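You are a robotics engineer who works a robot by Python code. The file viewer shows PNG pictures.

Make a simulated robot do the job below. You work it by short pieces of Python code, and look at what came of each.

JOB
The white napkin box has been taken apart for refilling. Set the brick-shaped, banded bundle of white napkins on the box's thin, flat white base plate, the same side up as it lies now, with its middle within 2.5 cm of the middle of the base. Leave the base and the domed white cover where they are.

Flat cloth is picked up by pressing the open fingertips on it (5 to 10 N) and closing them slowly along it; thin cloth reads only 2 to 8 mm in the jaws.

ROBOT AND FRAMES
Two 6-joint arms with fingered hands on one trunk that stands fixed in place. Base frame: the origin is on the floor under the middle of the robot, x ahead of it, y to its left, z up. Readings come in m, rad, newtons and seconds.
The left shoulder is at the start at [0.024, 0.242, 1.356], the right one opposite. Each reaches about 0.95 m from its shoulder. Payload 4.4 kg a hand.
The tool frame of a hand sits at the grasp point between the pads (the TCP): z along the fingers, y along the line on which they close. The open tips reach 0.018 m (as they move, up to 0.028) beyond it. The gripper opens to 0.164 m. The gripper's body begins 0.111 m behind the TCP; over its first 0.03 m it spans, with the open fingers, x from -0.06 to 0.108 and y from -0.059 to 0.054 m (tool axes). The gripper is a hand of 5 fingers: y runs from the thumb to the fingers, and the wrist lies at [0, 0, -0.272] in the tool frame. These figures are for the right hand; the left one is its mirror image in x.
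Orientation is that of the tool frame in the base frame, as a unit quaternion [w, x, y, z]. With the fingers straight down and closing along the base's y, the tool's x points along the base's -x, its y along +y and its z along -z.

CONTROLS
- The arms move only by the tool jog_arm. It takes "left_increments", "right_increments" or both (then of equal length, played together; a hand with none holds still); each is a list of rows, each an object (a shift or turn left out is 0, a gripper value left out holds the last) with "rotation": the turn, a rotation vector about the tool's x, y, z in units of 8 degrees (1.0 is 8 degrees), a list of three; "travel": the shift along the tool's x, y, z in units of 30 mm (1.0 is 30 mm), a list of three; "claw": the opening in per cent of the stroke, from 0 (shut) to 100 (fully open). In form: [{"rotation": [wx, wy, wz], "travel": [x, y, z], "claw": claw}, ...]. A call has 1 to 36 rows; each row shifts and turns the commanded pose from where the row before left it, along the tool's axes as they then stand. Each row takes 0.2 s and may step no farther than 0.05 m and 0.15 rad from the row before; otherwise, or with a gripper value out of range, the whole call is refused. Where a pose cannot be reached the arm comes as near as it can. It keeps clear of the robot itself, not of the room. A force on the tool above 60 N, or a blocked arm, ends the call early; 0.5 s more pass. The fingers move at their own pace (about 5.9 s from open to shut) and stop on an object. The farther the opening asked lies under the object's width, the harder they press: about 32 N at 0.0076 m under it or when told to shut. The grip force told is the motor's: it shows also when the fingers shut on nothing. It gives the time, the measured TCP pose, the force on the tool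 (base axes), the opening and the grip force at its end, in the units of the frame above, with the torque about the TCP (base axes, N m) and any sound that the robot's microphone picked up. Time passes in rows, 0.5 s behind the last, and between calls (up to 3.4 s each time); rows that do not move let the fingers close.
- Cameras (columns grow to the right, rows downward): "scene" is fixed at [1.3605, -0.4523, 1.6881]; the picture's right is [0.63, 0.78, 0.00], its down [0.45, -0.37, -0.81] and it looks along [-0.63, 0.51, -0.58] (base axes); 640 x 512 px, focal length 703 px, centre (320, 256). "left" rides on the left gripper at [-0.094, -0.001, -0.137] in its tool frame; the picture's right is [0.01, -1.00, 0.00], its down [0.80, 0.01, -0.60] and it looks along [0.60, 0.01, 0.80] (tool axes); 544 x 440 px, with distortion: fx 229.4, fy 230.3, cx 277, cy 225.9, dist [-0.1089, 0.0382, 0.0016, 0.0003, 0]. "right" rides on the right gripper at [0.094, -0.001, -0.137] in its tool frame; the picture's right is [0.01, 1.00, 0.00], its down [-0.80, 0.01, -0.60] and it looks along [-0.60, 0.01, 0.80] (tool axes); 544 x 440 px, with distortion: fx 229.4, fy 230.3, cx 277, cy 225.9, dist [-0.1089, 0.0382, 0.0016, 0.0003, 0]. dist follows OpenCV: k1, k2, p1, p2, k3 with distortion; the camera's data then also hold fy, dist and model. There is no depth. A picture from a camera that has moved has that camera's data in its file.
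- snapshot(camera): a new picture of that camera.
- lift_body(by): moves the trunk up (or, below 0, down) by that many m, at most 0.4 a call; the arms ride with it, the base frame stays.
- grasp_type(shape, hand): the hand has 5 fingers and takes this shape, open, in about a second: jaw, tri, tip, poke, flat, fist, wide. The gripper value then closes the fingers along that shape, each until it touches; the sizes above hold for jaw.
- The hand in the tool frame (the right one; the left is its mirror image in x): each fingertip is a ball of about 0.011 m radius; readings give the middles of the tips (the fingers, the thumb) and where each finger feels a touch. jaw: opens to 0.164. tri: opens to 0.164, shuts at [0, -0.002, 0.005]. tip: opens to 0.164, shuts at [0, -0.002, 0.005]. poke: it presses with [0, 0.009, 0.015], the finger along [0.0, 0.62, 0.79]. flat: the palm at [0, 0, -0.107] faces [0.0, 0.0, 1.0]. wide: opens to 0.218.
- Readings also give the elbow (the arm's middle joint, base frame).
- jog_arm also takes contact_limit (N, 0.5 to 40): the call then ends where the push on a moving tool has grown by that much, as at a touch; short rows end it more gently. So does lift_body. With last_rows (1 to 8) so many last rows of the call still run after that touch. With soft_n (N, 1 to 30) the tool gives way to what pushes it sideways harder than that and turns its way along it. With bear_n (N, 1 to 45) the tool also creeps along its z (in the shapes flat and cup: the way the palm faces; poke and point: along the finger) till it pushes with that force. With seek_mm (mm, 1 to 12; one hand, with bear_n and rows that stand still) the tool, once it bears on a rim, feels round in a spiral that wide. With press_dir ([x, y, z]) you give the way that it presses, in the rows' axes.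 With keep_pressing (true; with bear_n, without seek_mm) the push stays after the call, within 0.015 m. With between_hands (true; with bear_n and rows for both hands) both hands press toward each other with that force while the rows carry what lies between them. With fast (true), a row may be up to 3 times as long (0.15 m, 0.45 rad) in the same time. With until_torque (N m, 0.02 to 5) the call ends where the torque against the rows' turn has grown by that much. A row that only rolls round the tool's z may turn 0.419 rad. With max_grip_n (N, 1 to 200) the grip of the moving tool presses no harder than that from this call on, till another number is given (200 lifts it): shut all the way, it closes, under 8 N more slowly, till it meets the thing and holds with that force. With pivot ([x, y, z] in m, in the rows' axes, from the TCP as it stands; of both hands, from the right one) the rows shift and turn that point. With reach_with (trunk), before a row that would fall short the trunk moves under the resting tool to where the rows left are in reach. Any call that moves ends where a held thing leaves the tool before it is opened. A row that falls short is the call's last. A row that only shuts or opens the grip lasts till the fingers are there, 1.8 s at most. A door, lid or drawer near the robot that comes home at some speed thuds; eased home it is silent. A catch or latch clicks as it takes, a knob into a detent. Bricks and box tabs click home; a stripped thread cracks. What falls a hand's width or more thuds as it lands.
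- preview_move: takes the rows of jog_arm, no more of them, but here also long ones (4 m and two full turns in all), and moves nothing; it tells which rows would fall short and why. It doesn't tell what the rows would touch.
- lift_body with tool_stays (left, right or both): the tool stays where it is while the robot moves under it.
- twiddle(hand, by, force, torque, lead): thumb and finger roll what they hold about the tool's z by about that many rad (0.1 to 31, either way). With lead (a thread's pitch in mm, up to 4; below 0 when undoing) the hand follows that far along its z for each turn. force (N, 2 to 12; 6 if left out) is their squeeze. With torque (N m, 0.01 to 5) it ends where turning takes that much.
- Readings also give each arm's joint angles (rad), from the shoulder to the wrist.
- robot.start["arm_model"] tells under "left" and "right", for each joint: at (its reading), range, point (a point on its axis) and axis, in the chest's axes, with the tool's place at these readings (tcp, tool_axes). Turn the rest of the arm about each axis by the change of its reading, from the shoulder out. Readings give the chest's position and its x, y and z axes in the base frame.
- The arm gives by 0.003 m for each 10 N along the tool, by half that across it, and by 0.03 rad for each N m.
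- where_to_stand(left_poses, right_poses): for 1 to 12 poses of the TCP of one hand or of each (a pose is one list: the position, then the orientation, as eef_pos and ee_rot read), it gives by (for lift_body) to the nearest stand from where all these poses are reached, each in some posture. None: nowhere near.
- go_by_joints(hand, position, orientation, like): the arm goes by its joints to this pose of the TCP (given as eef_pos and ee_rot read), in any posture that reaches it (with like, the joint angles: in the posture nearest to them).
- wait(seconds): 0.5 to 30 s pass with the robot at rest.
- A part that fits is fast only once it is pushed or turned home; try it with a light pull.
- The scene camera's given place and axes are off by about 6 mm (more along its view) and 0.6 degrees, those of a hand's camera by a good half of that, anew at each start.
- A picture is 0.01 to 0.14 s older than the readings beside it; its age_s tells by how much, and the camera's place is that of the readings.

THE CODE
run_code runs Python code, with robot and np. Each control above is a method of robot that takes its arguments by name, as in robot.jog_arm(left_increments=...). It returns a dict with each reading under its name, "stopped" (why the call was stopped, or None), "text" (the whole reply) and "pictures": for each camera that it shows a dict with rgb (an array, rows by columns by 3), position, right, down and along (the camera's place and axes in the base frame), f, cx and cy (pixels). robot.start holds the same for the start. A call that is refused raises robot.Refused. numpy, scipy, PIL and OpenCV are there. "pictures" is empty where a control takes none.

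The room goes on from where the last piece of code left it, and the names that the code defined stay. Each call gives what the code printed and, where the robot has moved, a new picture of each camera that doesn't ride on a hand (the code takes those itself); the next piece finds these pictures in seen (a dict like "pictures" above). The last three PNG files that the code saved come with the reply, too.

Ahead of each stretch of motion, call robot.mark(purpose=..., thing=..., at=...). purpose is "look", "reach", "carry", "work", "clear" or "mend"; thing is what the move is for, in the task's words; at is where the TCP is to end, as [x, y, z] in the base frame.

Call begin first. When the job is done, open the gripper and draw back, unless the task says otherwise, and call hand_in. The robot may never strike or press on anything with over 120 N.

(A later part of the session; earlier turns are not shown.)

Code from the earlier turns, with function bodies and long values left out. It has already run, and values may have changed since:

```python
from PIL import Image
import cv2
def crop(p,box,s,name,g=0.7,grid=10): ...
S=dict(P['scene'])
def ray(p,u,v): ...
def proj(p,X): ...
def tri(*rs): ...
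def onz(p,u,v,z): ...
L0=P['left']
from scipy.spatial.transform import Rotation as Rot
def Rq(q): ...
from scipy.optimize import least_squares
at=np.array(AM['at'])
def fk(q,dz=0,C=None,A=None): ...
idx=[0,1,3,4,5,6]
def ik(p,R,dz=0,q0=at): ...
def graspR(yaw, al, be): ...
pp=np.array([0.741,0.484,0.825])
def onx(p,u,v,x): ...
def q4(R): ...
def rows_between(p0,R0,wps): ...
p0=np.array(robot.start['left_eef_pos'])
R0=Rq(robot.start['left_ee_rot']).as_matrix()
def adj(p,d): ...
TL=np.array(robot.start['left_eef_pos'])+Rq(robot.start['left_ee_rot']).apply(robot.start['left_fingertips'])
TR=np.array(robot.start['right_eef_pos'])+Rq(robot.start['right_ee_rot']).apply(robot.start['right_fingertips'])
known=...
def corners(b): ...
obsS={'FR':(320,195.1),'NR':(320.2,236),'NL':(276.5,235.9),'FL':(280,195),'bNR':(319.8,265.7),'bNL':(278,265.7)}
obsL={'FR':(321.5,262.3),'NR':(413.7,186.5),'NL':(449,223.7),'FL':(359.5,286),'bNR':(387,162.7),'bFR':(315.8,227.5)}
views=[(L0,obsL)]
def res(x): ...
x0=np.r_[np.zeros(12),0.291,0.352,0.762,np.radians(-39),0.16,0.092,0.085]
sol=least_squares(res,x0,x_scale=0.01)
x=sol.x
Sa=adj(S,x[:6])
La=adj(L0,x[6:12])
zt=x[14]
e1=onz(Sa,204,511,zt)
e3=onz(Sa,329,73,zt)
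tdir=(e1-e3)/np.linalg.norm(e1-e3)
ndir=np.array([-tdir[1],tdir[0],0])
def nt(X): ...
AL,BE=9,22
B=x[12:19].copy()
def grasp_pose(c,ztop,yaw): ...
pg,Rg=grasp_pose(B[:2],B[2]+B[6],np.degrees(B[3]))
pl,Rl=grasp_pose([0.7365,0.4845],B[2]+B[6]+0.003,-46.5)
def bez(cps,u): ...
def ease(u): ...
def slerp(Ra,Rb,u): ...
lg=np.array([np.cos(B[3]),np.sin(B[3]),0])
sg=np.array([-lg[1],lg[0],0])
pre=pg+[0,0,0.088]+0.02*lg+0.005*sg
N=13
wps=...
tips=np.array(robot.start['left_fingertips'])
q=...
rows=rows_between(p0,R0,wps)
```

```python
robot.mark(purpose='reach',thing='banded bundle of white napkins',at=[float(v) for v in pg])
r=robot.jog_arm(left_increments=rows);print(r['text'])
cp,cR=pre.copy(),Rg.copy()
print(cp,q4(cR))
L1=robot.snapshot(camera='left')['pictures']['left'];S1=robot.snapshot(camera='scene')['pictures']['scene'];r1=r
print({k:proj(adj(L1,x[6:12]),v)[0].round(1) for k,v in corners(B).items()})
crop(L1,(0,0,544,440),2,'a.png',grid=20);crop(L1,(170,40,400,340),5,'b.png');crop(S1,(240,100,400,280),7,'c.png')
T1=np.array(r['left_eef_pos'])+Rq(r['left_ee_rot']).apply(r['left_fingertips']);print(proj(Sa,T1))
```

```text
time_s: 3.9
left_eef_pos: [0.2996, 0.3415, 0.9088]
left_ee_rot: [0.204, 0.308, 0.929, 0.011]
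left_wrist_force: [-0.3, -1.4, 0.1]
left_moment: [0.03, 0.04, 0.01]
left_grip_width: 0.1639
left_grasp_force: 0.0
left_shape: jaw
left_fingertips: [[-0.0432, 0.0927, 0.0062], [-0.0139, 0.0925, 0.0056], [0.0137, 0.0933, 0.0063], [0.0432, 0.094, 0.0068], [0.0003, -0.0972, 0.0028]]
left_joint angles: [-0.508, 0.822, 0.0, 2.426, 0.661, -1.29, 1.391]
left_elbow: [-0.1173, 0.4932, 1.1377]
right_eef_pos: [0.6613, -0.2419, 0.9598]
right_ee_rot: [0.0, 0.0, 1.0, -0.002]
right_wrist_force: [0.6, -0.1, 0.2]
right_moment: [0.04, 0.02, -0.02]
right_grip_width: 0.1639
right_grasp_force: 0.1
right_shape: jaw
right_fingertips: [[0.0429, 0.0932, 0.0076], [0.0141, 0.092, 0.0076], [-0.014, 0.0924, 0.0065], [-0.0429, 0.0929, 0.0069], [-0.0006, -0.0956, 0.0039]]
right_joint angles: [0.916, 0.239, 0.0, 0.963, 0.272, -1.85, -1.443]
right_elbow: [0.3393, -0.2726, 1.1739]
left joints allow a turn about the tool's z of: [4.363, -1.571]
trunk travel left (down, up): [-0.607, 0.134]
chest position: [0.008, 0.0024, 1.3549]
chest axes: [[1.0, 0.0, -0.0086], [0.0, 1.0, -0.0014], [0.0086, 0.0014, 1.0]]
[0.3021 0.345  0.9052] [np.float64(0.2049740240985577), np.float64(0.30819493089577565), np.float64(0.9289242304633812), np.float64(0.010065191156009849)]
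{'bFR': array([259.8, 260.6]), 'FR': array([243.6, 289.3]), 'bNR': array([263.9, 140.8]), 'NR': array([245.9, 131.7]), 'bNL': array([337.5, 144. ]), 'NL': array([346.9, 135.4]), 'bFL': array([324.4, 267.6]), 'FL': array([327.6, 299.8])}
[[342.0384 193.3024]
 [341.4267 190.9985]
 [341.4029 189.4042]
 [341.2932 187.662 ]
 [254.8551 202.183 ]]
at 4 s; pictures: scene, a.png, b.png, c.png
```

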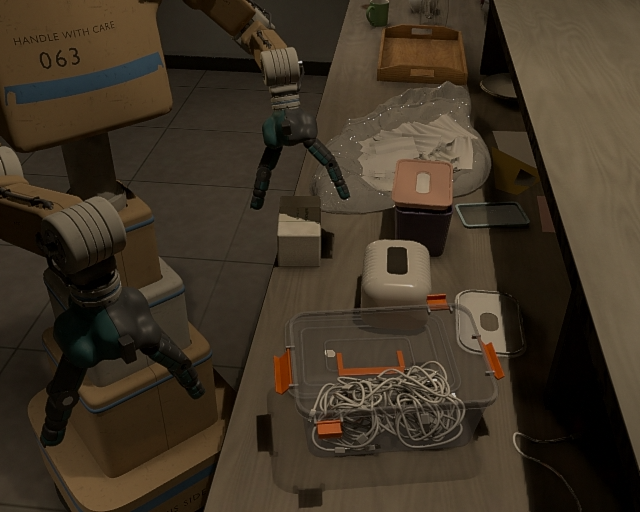

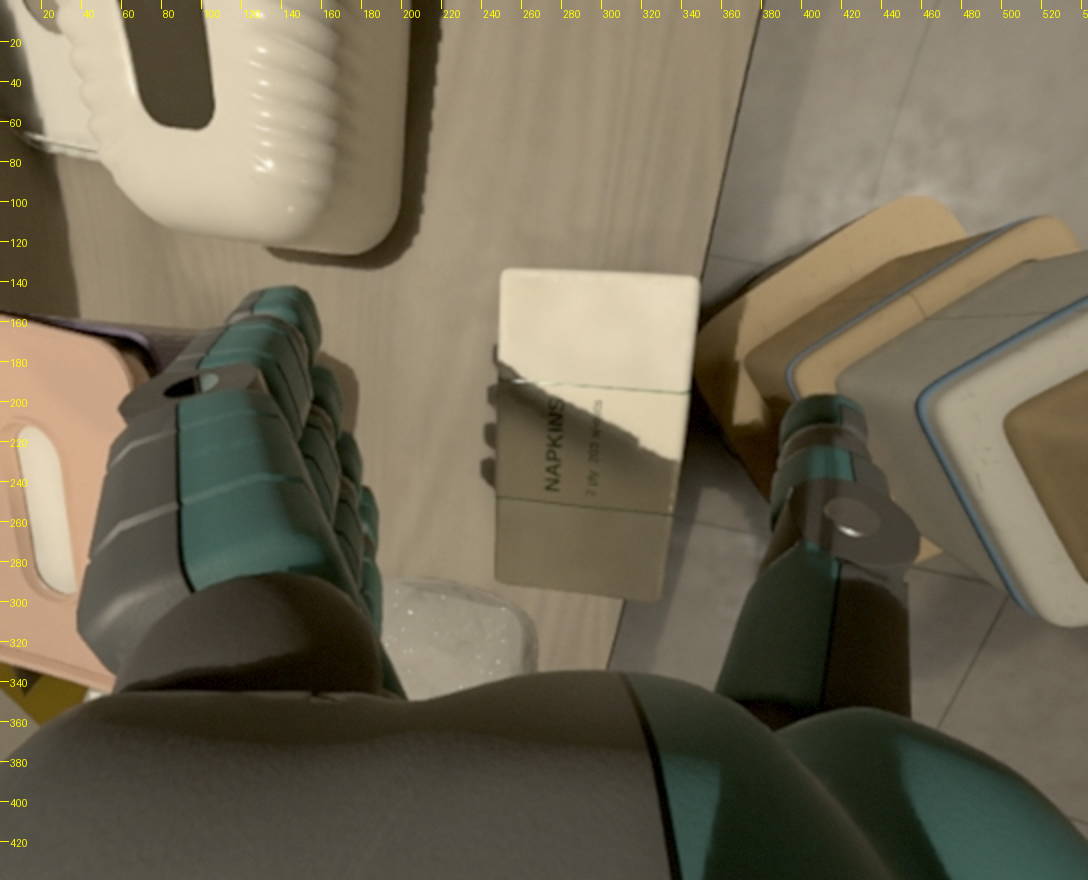

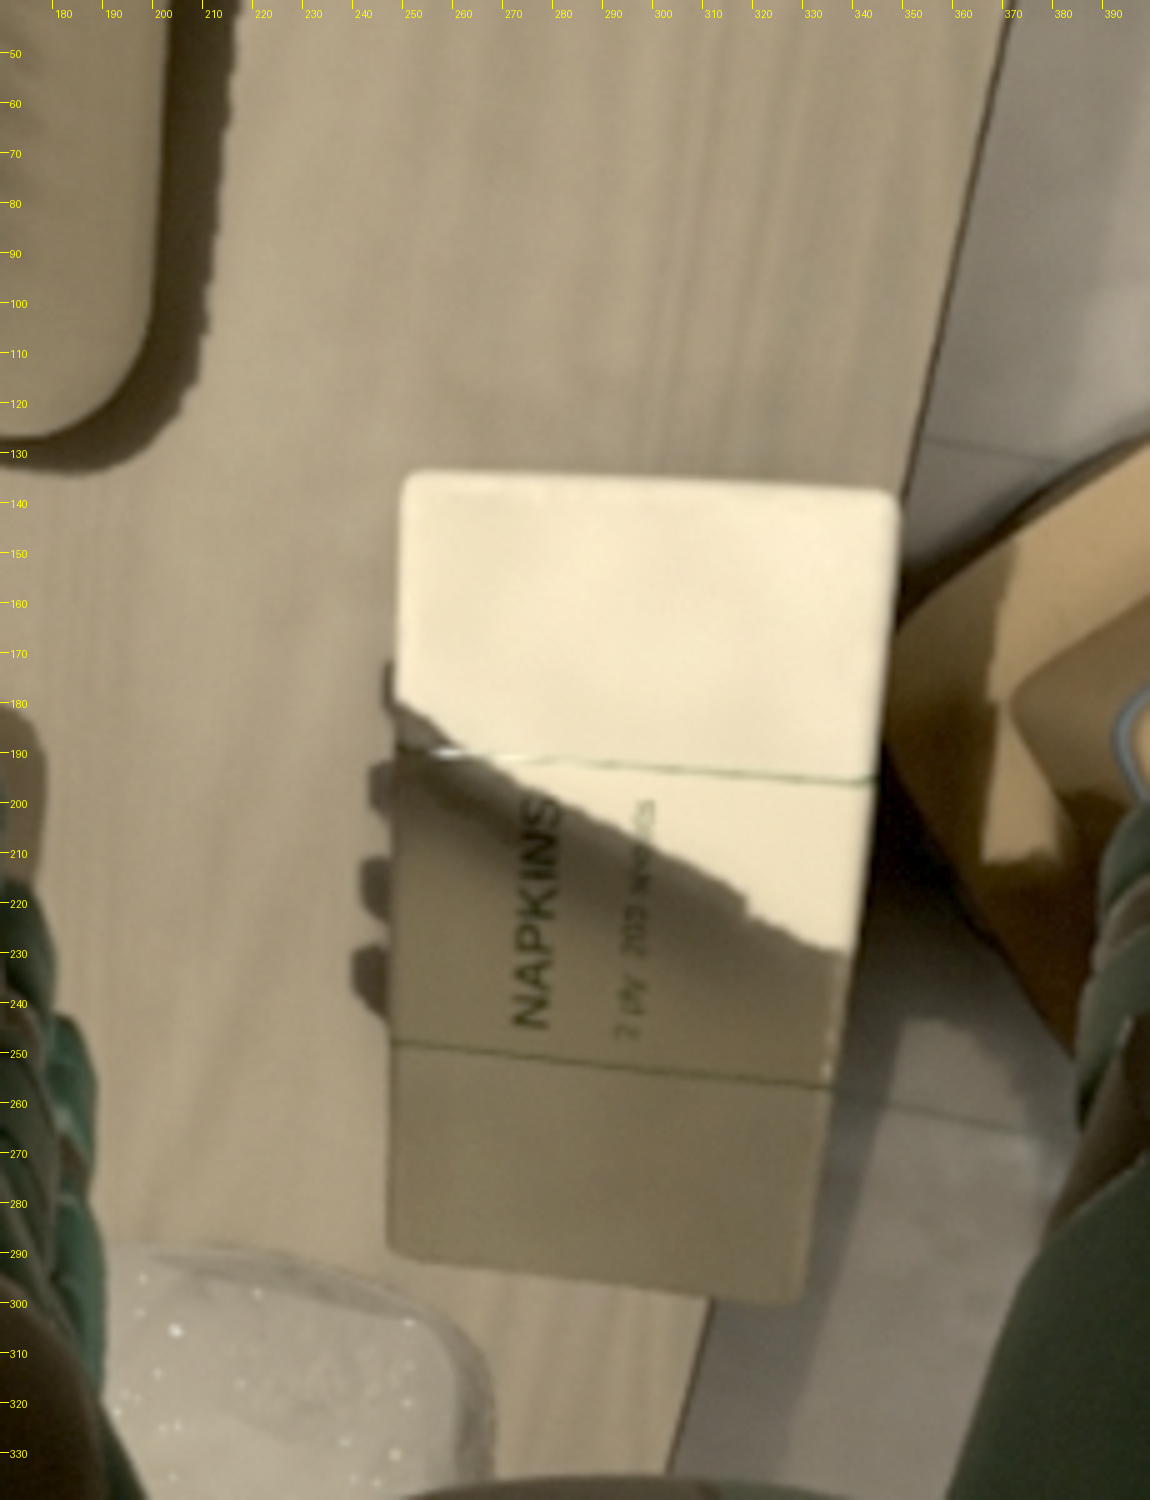

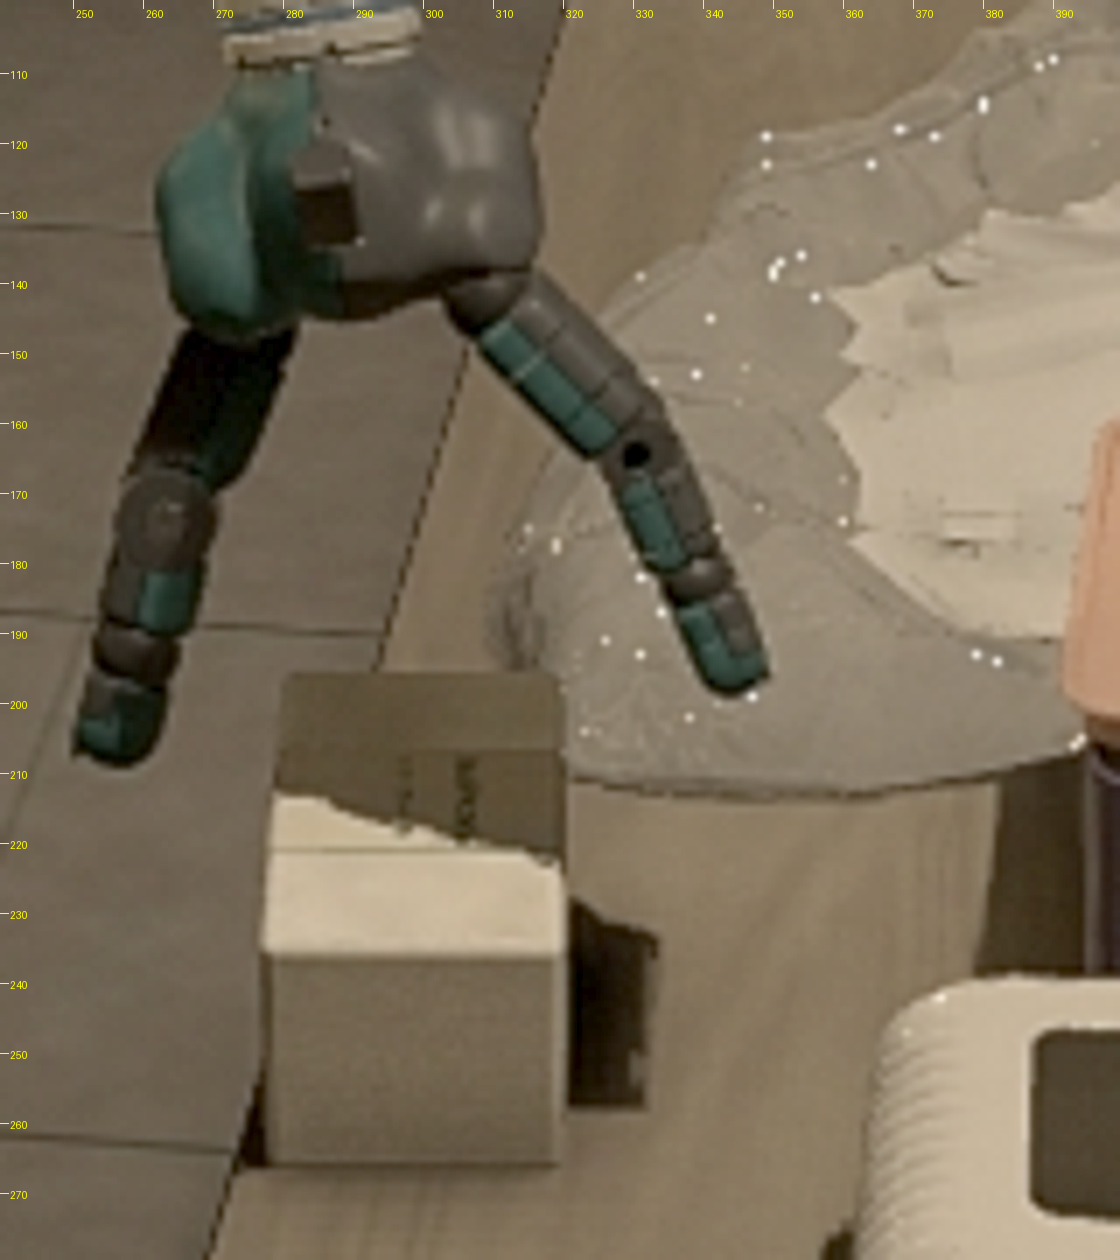

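```python
views.append((L1,{'NR':(249.8,133),'NL':(350,137.3),'FL':(329.7,301.3),'FR':(247,290.3)}))
known+= [(T1[0],(343,193.3)),(T1[4],(256.5,202.8))]
sol=least_squares(res,x,x_scale=0.01);x=sol.x
print(x[:6],x[6:12],x[12:],np.degrees(x[15]));print(sol.fun.round(1))
B=x[12:19].copy();Sa=adj(S,x[:6]);zt=B[2]
print(onz(Sa,488.7,321.3,zt+0.002))
pg,Rg=grasp_pose(B[:2],B[2]+B[6],np.degrees(B[3]));print(pg)
def pose(r): return np.array(r['left_eef_pos']),Rq(r['left_ee_rot']).as_matrix()
pm,Rm=pose(r1)
def ontool(p,u,v,xt,pm,Rm):
    o,d=ray(p,u,v);o=Rm.T@(o-pm);d=Rm.T@d;return o+d*(xt-o[0])/d[0]
for n,uv,xt in [('tip',(343,193.3),-0.043),('pip',(330.3,164.2),-0.053),('mcp',(309,141),-0.048),('tt',(256.5,202.8),0),('tj',(263,173.5),-0.015)]: print(n,ontool(Sa,*uv,xt,pm,Rm))
```

```text
[ 0.0021 -0.0011  0.0025  0.0005 -0.0043 -0.0072] [-0.0029  0.0001 -0.0004  0.0005 -0.0025 -0.0012] [ 0.2847  0.3521  0.763  -0.6721  0.1673  0.0935  0.0825] -38.51014910827833
[ 0.4 -0.2  0.3  0.1 -0.6 -1.  -1.   0.  -0.1  0.1 -0.6 -0.3 -0.3  0.1
  0.3  0.1  0.7 -0.   0.6 -0.1  0.2 -0.6 -0.3  0.1  1.   0.2 -0.7  0.1
 -1.3 -0.4 -0.   0.8 -0.3 -1.5  0.1 -1.5  0.2  0.8  0.3  0.9 -0.5  0.8
  0.1 -0.4  0.   0.4 -0.8 -0.   0.  -1.5  1.6 -0.9 -1.2  2.6 -0.3  0.2
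  0.  -0.1  0.5 -0.3 -0.5  0.2]
[0.7362 0.4837 0.765 ]
[0.2802 0.3549 0.8155]
tip [-0.043   0.0941  0.0063]
pip [-0.053   0.0769 -0.0595]
mcp [-0.048   0.0407 -0.1131]
tt [ 0.     -0.0946  0.0042]
tj [-0.015  -0.068  -0.0581]
at 4 s; pictures: none, as the robot has not moved
```

```python
N=8
wps=[(bez([pm,pg+[0,0,0.05],pg],ease(i/N)),slerp(Rm,Rg,ease(i/N)),100-24*i/N) for i in range(1,N+1)]
robot.mark(purpose='reach',thing='banded bundle of white napkins',at=[float(v) for v in pg])
r=robot.jog_arm(left_increments=rows_between(pm,Rm,wps),max_grip_n=20)
def show(r): print('\n'.join(l for l in r['text'].split('\n') if not l.startswith('right_') or 'eef' in l),r['stopped'])
show(r);print(pg,q4(Rg))
def snaps(): return robot.snapshot(camera='left')['pictures']['left'],robot.snapshot(camera='scene')['pictures']['scene']
L2,S2=snaps();r2=r
print({k:proj(adj(L2,x[6:12]),v)[0].round(1) for k,v in corners(B).items()})
crop(L2,(100,0,480,380),3,'a.png',grid=20);crop(S2,(230,120,370,280),7,'c.png')
```

```text
time_s: 5.9
left_eef_pos: [0.281, 0.356, 0.8135]
left_ee_rot: [0.204, 0.309, 0.929, 0.009]
left_wrist_force: [0.1, 0.2, 0.8]
left_moment: [-0.03, 0.03, 0.01]
left_grip_width: 0.1287
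left_grasp_force: 4.7
left_shape: jaw
left_fingertips: [[-0.0419, 0.0737, 0.0072], [-0.0149, 0.0734, 0.0077], [0.0131, 0.0745, 0.0071], [0.0435, 0.0738, 0.0069], [-0.0006, -0.0786, 0.0038]]
left_joint angles: [-0.579, 0.571, 0.0, 2.199, 0.571, -1.138, 1.079]
left_elbow: [-0.1499, 0.4191, 1.0984]
right_eef_pos: [0.6614, -0.2418, 0.9598]
left joints allow a turn about the tool's z of: [4.014, -1.92]
trunk travel left (down, up): [-0.607, 0.134]
chest position: [0.0078, 0.002, 1.3549]
chest axes: [[1.0, 0.0, -0.0084], [0.0, 1.0, -0.0012], [0.0084, 0.0012, 1.0]] None
[0.2802 0.3549 0.8155] [np.float64(0.20497822461065307), np.float64(0.308584233825097), np.float64(0.9287949784567178), np.float64(0.00997928171903033)]
{'bFR': array([242.8, 276.1]), 'FR': array([210.5, 327.3]), 'bNR': array([245.4, 104.7]), 'NR': array([203.6,  67.7]), 'bNL': array([352.8, 107.1]), 'NL': array([380.4,  66.7]), 'bFL': array([332.1, 286.4]), 'FL': array([341. , 346.6])}
at 6 s; pictures: scene, a.png, c.png
```

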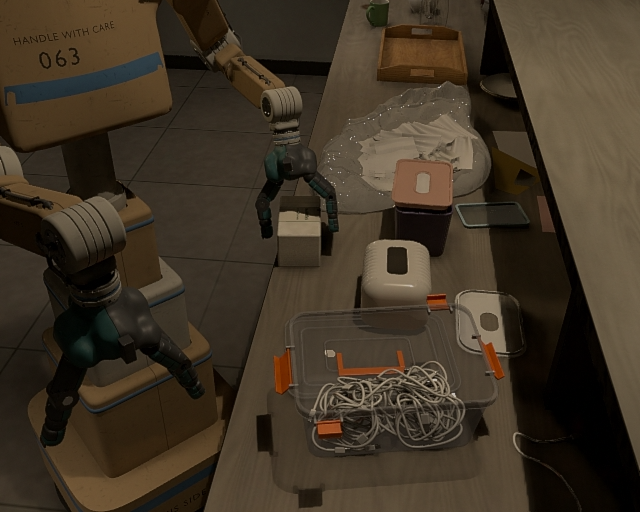

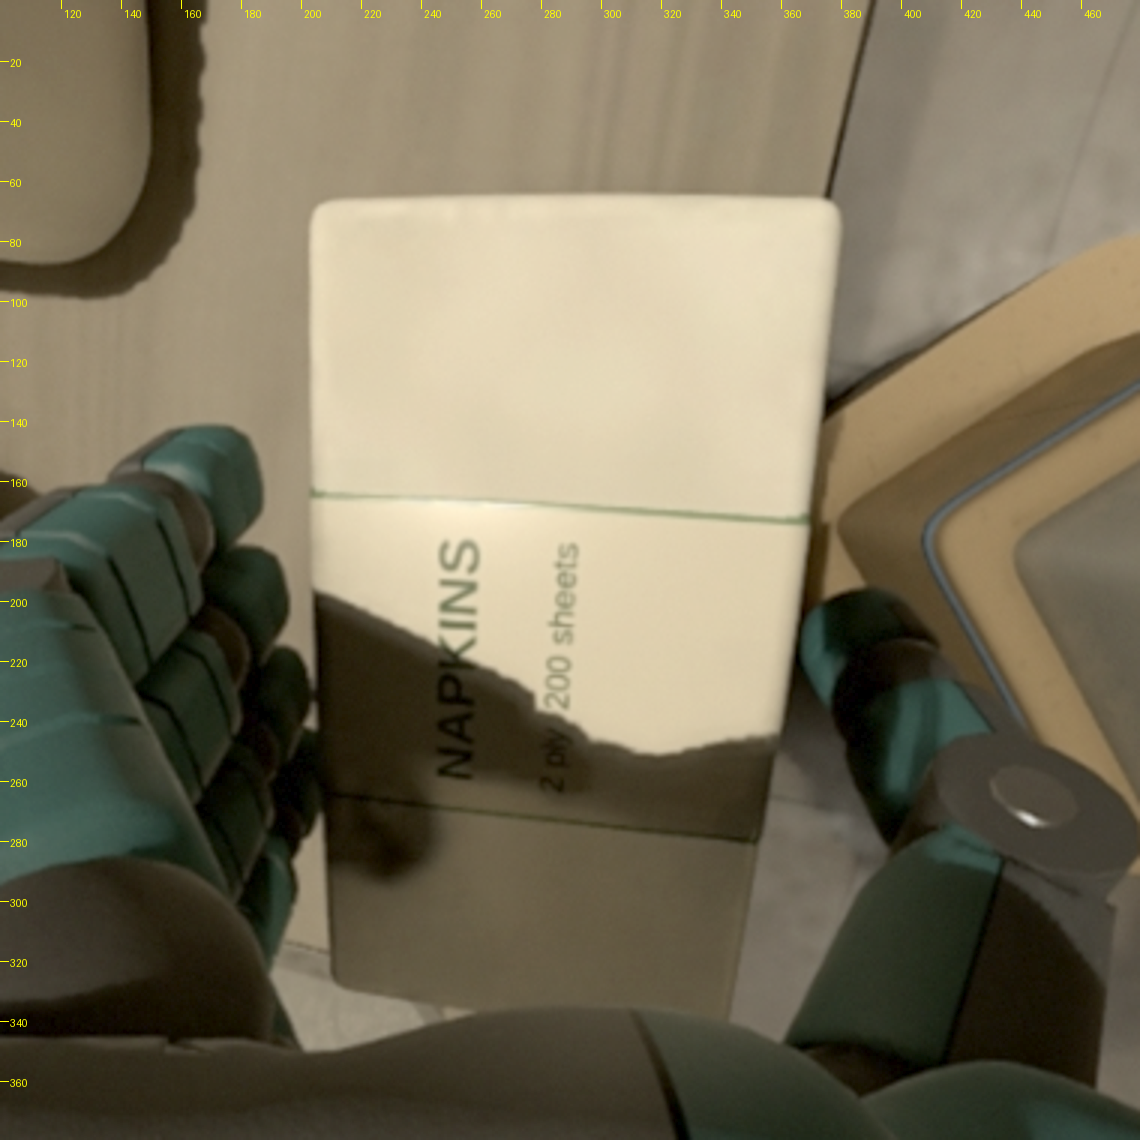

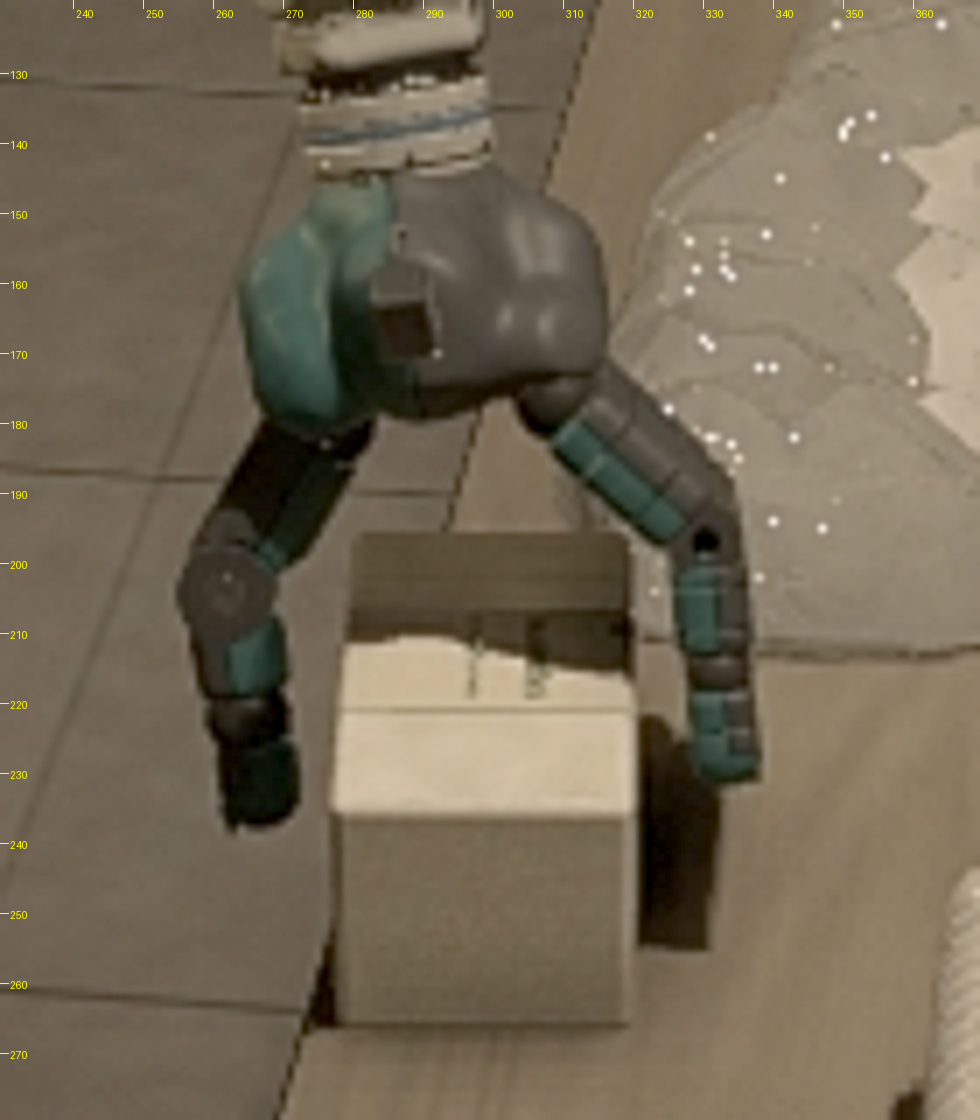

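```python
r=robot.jog_arm(left_increments=[{'claw':0}],max_grip_n=20)
show(r)
L3,S3=snaps();r3=r
print({k:proj(adj(L3,x[6:12]),v)[0].round(1) for k,v in corners(B).items()})
crop(L3,(100,0,480,380),3,'a.png',grid=20);crop(S3,(230,120,370,280),7,'c.png')
```

```text
time_s: 8.3
left_eef_pos: [0.281, 0.3559, 0.8135]
left_ee_rot: [0.204, 0.308, 0.929, 0.009]
left_wrist_force: [-0.1, 0.3, -0.2]
left_mean force: [0.16, -0.16, 0.11]
left_moment: [0.05, -0.03, 0.03]
left_grip_width: 0.0894
left_grasp_force: 19.9
left_shape: jaw
left_fingertips: [[-0.0428, 0.0545, 0.006], [-0.0138, 0.0543, 0.0057], [0.0144, 0.0535, 0.006], [0.0433, 0.0542, 0.0065], [-0.0001, -0.0602, 0.0026]]
left_touch: [[-0.0437, 0.0457, 0.005], [-0.0144, 0.045, 0.0055], [0.0143, 0.0446, 0.0052], [0.0428, 0.0449, 0.005], [0.0005, -0.0506, 0.0045]]
left_joint angles: [-0.579, 0.569, 0.0, 2.199, 0.569, -1.138, 1.079]
left_elbow: [-0.1499, 0.4191, 1.0984]
right_eef_pos: [0.6613, -0.2419, 0.9598]
left joints allow a turn about the tool's z of: [4.014, -1.92]
trunk travel left (down, up): [-0.607, 0.134]
chest position: [0.0078, 0.002, 1.3549]
chest axes: [[1.0, 0.0, -0.0084], [0.0, 1.0, -0.0012], [0.0084, 0.0012, 1.0]] None
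{'bFR': array([242.8, 276.2]), 'FR': array([210.5, 327.4]), 'bNR': array([245.4, 104.8]), 'NR': array([203.7,  67.9]), 'bNL': array([352.8, 107.2]), 'NL': array([380.4,  67. ]), 'bFL': array([332.1, 286.5]), 'FL': array([340.9, 346.8])}
at 8 s; pictures: scene, a.png, c.png
```

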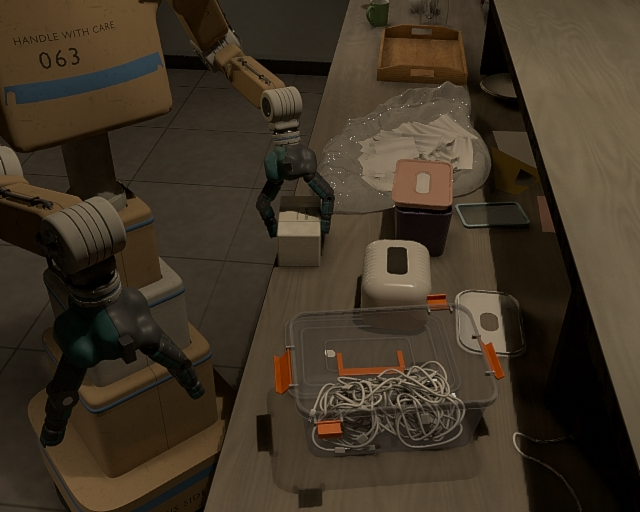

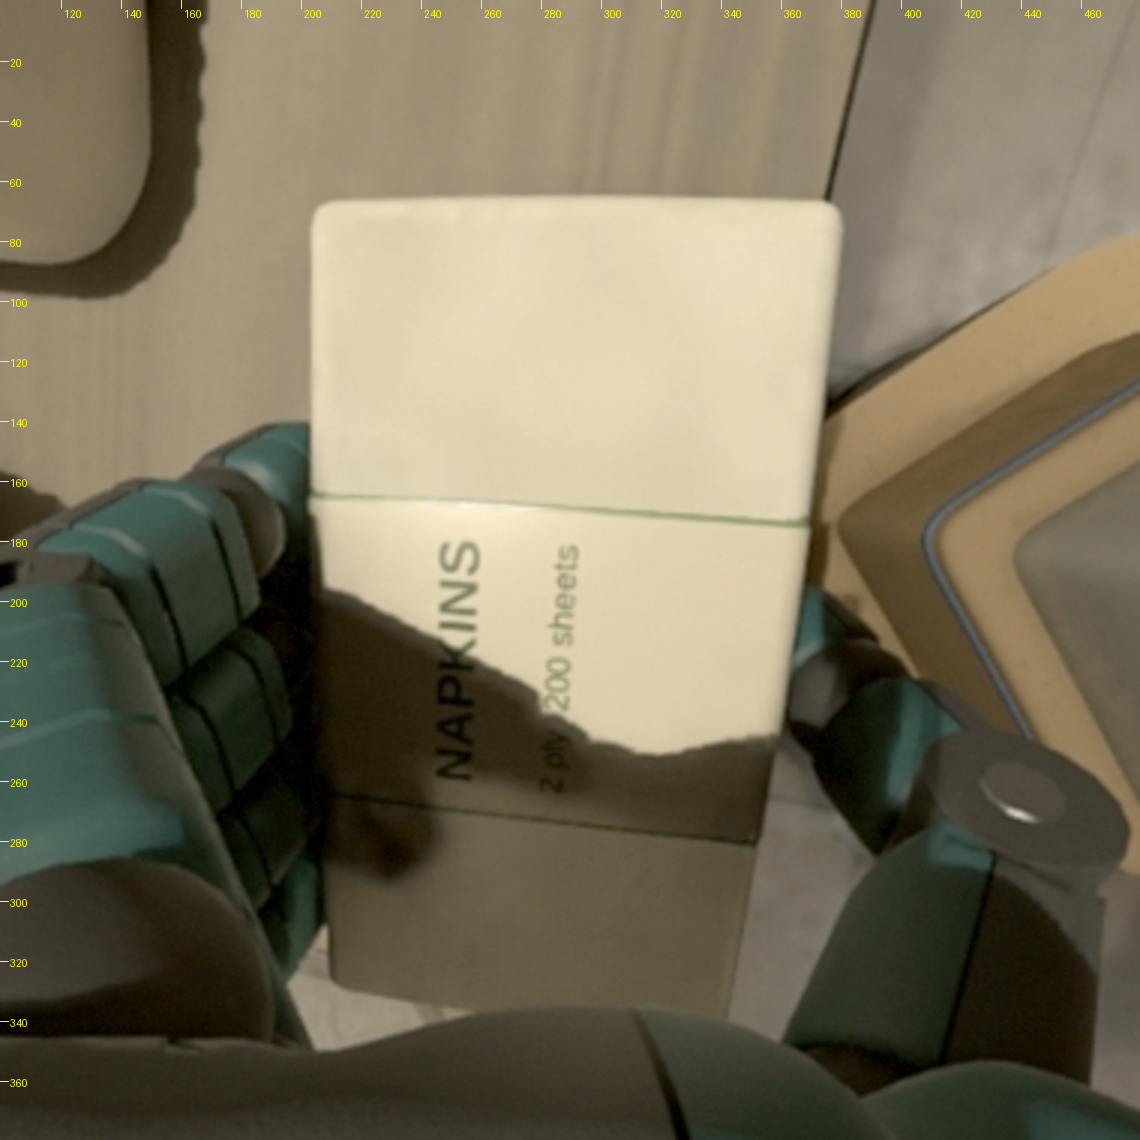

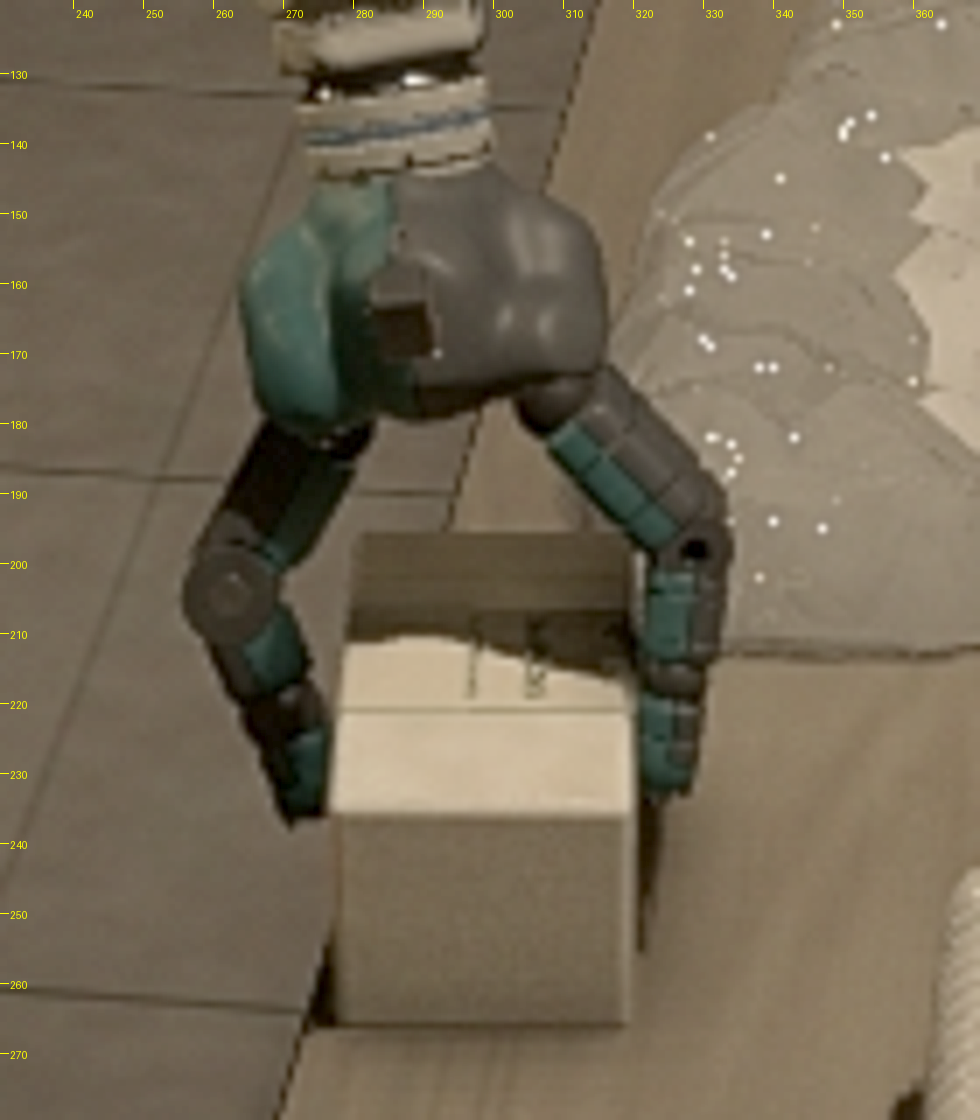

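```python
def rect(p,z,n0,n1,t0,t1,res_=0.0003,name='r.png',g=0.55,polys=[]):
    from PIL import ImageDraw
    nn,tt=np.meshgrid(np.arange(n0,n1,res_),np.arange(t0,t1,res_))
    X=nn[...,None]*ndir+tt[...,None]*tdir+[0,0,z]
    uv=proj(p,X.reshape(-1,3)).reshape(*nn.shape,2).astype(np.float32)
    a=cv2.remap(p['rgb'],uv[...,0],uv[...,1],cv2.INTER_CUBIC).astype(float)
    im=Image.fromarray((255*(a/a.max())**g).astype(np.uint8));d=ImageDraw.Draw(im)
    for v in np.arange(np.ceil(n0*50)/50,n1,0.02): X_=(v-n0)/res_;d.line([X_,0,X_,10],fill='yellow');d.text((X_+2,10),'%.2f'%v,fill='yellow')
    for v in np.arange(np.ceil(t0*50)/50,t1,0.02): Y=(v-t0)/res_;d.line([0,Y,10,Y],fill='yellow');d.text((12,Y-4),'%.2f'%v,fill='yellow')
    for pl_ in polys:
        q=[((X_@ndir-n0)/res_,(X_@tdir-t0)/res_) for X_ in pl_];d.line(q+q[:1],fill='red')
    im.save(name)
def rrect(c,yaw,L,W):
    l=np.array([np.cos(yaw),np.sin(yaw),0]);s=np.array([-l[1],l[0],0])
    return [c+a*l*L/2+b*s*W/2 for a,b in [(1,1),(1,-1),(-1,-1),(-1,1)]]
bc=onz(Sa,488.7,321.3,zt+0.002);byaw=np.radians(-46.5)
rect(Sa,zt+0.002,0.72,1.0,0.03,0.32,name='a.png',polys=[rrect(bc,byaw,B[4],B[5])])
pm,Rm=pose(r3)
Rb0=Rot.from_euler('z',B[3]).as_matrix();cb0=np.array([B[0],B[1],B[2]])  # bundle bottom centre
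rel_p=Rm.T@(cb0-pm);rel_R=Rm.T@Rb0
def tcp_for(cb,yaw):
    R=Rot.from_euler('z',yaw).as_matrix()@rel_R.T;return cb-R@rel_p,R
def W(n,t,z): return n*ndir+t*tdir+np.array([0,0,z])
obst={'dome':([0.605,0.015,0],[0.745,0.225,0.864]),'pink':([0.65,-0.22,0],[0.795,-0.025,0.912]),'bin':([0.48,0.255,0],[0.81,0.58,0.90]),'shelf':([0.935,-2,1.0],[2,2,1.06]),'sup':([0.935,0.37,0],[2,0.42,1.0])}
g_=np.array([[a*B[4]/2,b*B[5]/2,c*B[6]] for a in np.linspace(-1,1,9) for b in np.linspace(-1,1,5) for c in (0,1)])
sph=[(rel_p+rel_R@v,0) for v in g_]
hand=[(np.array([a,y,z]),rr) for a in (-0.043,0,0.043) for y,z,rr in [(0.054,0.006,0.012),(0.064,-0.026,0.012),(0.074,-0.058,0.014),(0.057,-0.085,0.014),(0.035,-0.125,0.022)]]+[(np.array(v),rr) for v,rr in [((0,-0.06,0.003),0.014),((0,-0.072,-0.058),0.017),((0,-0.035,-0.125),0.03),((-0.095,0,-0.137),0.02),((0,0,-0.2),0.04),((0,0,-0.272),0.065)]]
def clear(p,R,items):
    C=np.array([nt(p+R@v) for v,_ in items]);rr=np.array([k for _,k in items])
    return {k:round(float((np.linalg.norm(np.maximum(np.maximum(np.array(lo)-C,C-np.array(hi)),0),axis=1)-rr).min()),3) for k,(lo,hi) in obst.items()}
ph,Rh=tcp_for(W(0.79,0.14,0.90),byaw)
def arc(cps,N):
    us=np.linspace(0,1,400);Q=np.array([bez(cps,u) for u in us]);s=np.r_[0,np.cumsum(np.linalg.norm(np.diff(Q,axis=0),axis=1))]
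    return [bez(cps,np.interp(ease(i/N)*s[-1],s,us)) for i in range(1,N+1)]
N=22
path=arc([pm,pm+[0,0,0.11],W(0.46,0.10,0.975),W(0.55,0.135,0.97),ph],N)
wps=[(p,slerp(Rm,Rh,ease(np.clip((i-3)/(N-4),0,1))),None) for i,p in enumerate(path)]
q=np.array(r3['left_joint angles'])
for p,R,_ in wps:
    q,e=ik(p-[0.005,0.001,-0.003],R,0,q);print(nt(p).round(3),q[idx].round(2),round(e,3),clear(p,R,sph+hand))
rows=rows_between(pm,Rm,wps);print(robot.preview_move(left_increments=rows)['text'])
```

```text
[ 0.45  -0.055  0.817] [-0.58  0.58  2.21  0.58 -1.15  1.09] 0.0 {'dome': 0.091, 'pink': 0.12, 'bin': 0.222, 'shelf': 0.418, 'sup': 0.548}
[ 0.45  -0.054  0.825] [-0.58  0.61  2.23  0.58 -1.16  1.12] 0.0 {'dome': 0.091, 'pink': 0.12, 'bin': 0.222, 'shelf': 0.416, 'sup': 0.548}
[ 0.45  -0.051  0.839] [-0.58  0.64  2.27  0.6  -1.18  1.16] 0.0 {'dome': 0.09, 'pink': 0.12, 'bin': 0.219, 'shelf': 0.413, 'sup': 0.546}
[ 0.451 -0.045  0.857] [-0.56  0.68  2.31  0.61 -1.22  1.21] 0.0 {'dome': 0.088, 'pink': 0.122, 'bin': 0.213, 'shelf': 0.409, 'sup': 0.542}
[ 0.453 -0.034  0.876] [-0.52  0.71  2.35  0.62 -1.27  1.27] 0.0 {'dome': 0.088, 'pink': 0.124, 'bin': 0.202, 'shelf': 0.405, 'sup': 0.534}
[ 0.457 -0.018  0.896] [-0.46  0.71  2.39  0.63 -1.35  1.31] 0.0 {'dome': 0.091, 'pink': 0.125, 'bin': 0.185, 'shelf': 0.4, 'sup': 0.521}
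[0.463 0.003 0.915] [-0.37  0.7   2.4   0.65 -1.45  1.33] 0.0 {'dome': 0.086, 'pink': 0.122, 'bin': 0.164, 'shelf': 0.392, 'sup': 0.504}
[0.474 0.027 0.931] [-0.26  0.66  2.39  0.65 -1.55  1.34] 0.0 {'dome': 0.078, 'pink': 0.114, 'bin': 0.139, 'shelf': 0.381, 'sup': 0.482}
[0.491 0.052 0.945] [-0.15  0.63  2.35  0.66 -1.64  1.33] 0.0 {'dome': 0.067, 'pink': 0.103, 'bin': 0.112, 'shelf': 0.365, 'sup': 0.455}
[0.514 0.075 0.954] [-0.05  0.61  2.28  0.67 -1.68  1.31] 0.0 {'dome': 0.055, 'pink': 0.094, 'bin': 0.087, 'shelf': 0.342, 'sup': 0.424}
[0.542 0.095 0.959] [ 0.04  0.61  2.18  0.69 -1.69  1.28] 0.0 {'dome': 0.046, 'pink': 0.078, 'bin': 0.069, 'shelf': 0.314, 'sup': 0.39}
[0.573 0.109 0.962] [ 0.12  0.63  2.08  0.72 -1.67  1.24] 0.0 {'dome': 0.047, 'pink': 0.064, 'bin': 0.056, 'shelf': 0.283, 'sup': 0.356}
[0.606 0.119 0.962] [ 0.19  0.65  1.96  0.75 -1.63  1.18] 0.0 {'dome': 0.048, 'pink': 0.063, 'bin': 0.046, 'shelf': 0.25, 'sup': 0.324}
[0.638 0.125 0.961] [ 0.25  0.67  1.84  0.78 -1.6   1.12] 0.0 {'dome': 0.047, 'pink': 0.07, 'bin': 0.04, 'shelf': 0.218, 'sup': 0.293}
[0.669 0.13  0.959] [ 0.3   0.69  1.73  0.8  -1.57  1.05] 0.0 {'dome': 0.045, 'pink': 0.075, 'bin': 0.036, 'shelf': 0.187, 'sup': 0.266}
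[0.698 0.132 0.958] [ 0.36  0.7   1.61  0.82 -1.54  0.98] 0.0 {'dome': 0.043, 'pink': 0.078, 'bin': 0.034, 'shelf': 0.159, 'sup': 0.242}
[0.724 0.134 0.956] [ 0.41  0.7   1.5   0.83 -1.51  0.91] 0.0 {'dome': 0.041, 'pink': 0.08, 'bin': 0.033, 'shelf': 0.133, 'sup': 0.221}
[0.746 0.134 0.954] [ 0.46  0.71  1.39  0.84 -1.48  0.84] 0.0 {'dome': 0.04, 'pink': 0.081, 'bin': 0.032, 'shelf': 0.11, 'sup': 0.205}
[0.765 0.135 0.953] [ 0.5   0.71  1.3   0.85 -1.46  0.78] 0.0 {'dome': 0.038, 'pink': 0.081, 'bin': 0.031, 'shelf': 0.091, 'sup': 0.192}
[0.779 0.135 0.951] [ 0.54  0.71  1.22  0.85 -1.45  0.74] 0.0 {'dome': 0.037, 'pink': 0.081, 'bin': 0.031, 'shelf': 0.077, 'sup': 0.183}
[0.788 0.135 0.951] [ 0.56  0.71  1.17  0.86 -1.44  0.71] 0.0 {'dome': 0.036, 'pink': 0.08, 'bin': 0.031, 'shelf': 0.068, 'sup': 0.178}
[0.791 0.135 0.95 ] [ 0.57  0.71  1.16  0.86 -1.43  0.7 ] 0.0 {'dome': 0.036, 'pink': 0.08, 'bin': 0.031, 'shelf': 0.065, 'sup': 0.176}
every row is in reach
left fingertips at the last pose, as now bent (base frame): [[0.722, 0.469, 0.971], [0.704, 0.489, 0.96], [0.686, 0.507, 0.95], [0.667, 0.527, 0.939], [0.616, 0.416, 0.941]]
at 8 s; pictures: scene, a.png
```

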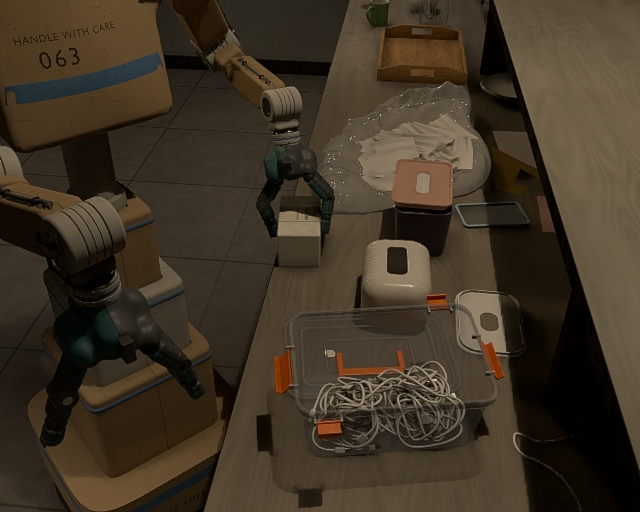

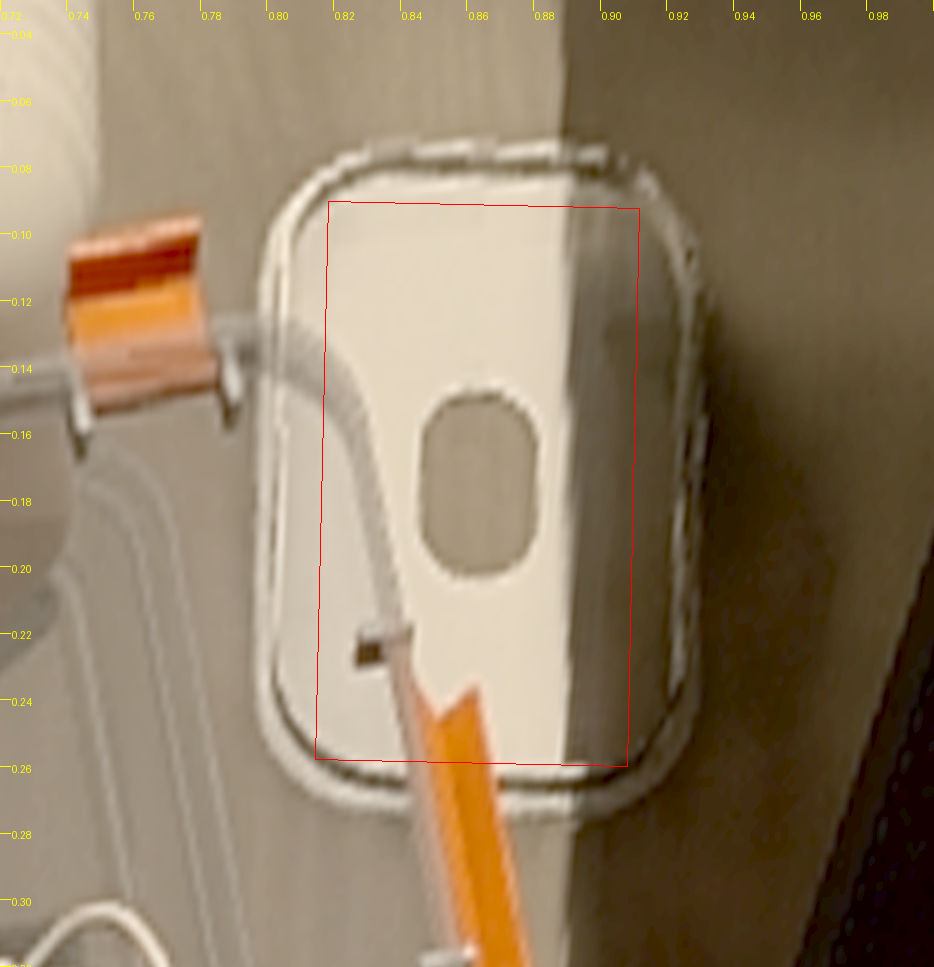

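```python
byaw=np.radians(-45.8)
ph,Rh=tcp_for(W(0.79,0.14,0.90),byaw)
N=20
path=arc([pm,pm+[0,0,0.11],W(0.46,0.10,0.975),W(0.55,0.135,0.97),ph],N)
wps=[(p,slerp(Rm,Rh,ease(np.clip((i-3)/(N-4),0,1))),None) for i,p in enumerate(path)]
pl,Rl=tcp_for(bc,byaw)
robot.mark(purpose='carry',thing='banded bundle of white napkins',at=[float(v) for v in pl])
r=robot.jog_arm(left_increments=rows_between(pm,Rm,wps));show(r);print(ph,q4(Rh))
L4,S4=snaps();r4=r
crop(L4,(0,0,544,440),2,'a.png',grid=20);crop(L4,(0,0,300,260),4,'b.png',grid=20);crop(S4,(370,120,570,380),5,'c.png')
```

```text
time_s: 12.8
left_eef_pos: [0.6561, 0.4607, 0.9523]
left_ee_rot: [0.204, 0.367, 0.908, -0.004]
left_wrist_force: [0.3, -0.2, -1.7]
left_moment: [0.0, 0.0, -0.02]
left_grip_width: 0.0895
left_grasp_force: 20.3
left_shape: jaw
left_fingertips: [[-0.043, 0.0537, 0.0067], [-0.0135, 0.0541, 0.007], [0.0135, 0.0536, 0.0069], [0.0427, 0.0542, 0.007], [-0.0001, -0.0602, 0.0026]]
left_touch: [[-0.0435, 0.0452, 0.0049], [-0.0138, 0.045, 0.0046], [0.014, 0.0449, 0.005], [0.0428, 0.0433, 0.0055], [0.0008, -0.0494, 0.0052]]
left_joint angles: [0.548, 0.721, 0.0, 1.208, 0.859, -1.44, 0.733]
left_elbow: [0.2247, 0.4567, 1.1529]
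right_eef_pos: [0.6616, -0.242, 0.9596]
left joints allow a turn about the tool's z of: [3.665, -2.269]
trunk travel left (down, up): [-0.607, 0.134]
chest position: [0.0122, 0.0014, 1.3542]
chest axes: [[0.9999, 0.0, -0.0117], [0.0, 1.0, -0.0019], [0.0117, 0.0019, 0.9999]] None
[0.6561 0.4613 0.9505] [np.float64(0.2042001436287426), np.float64(0.36650927976084374), np.float64(0.907720962540574), np.float64(-0.003987901152523376)]
at 13 s; pictures: scene, a.png, b.png, c.png
```

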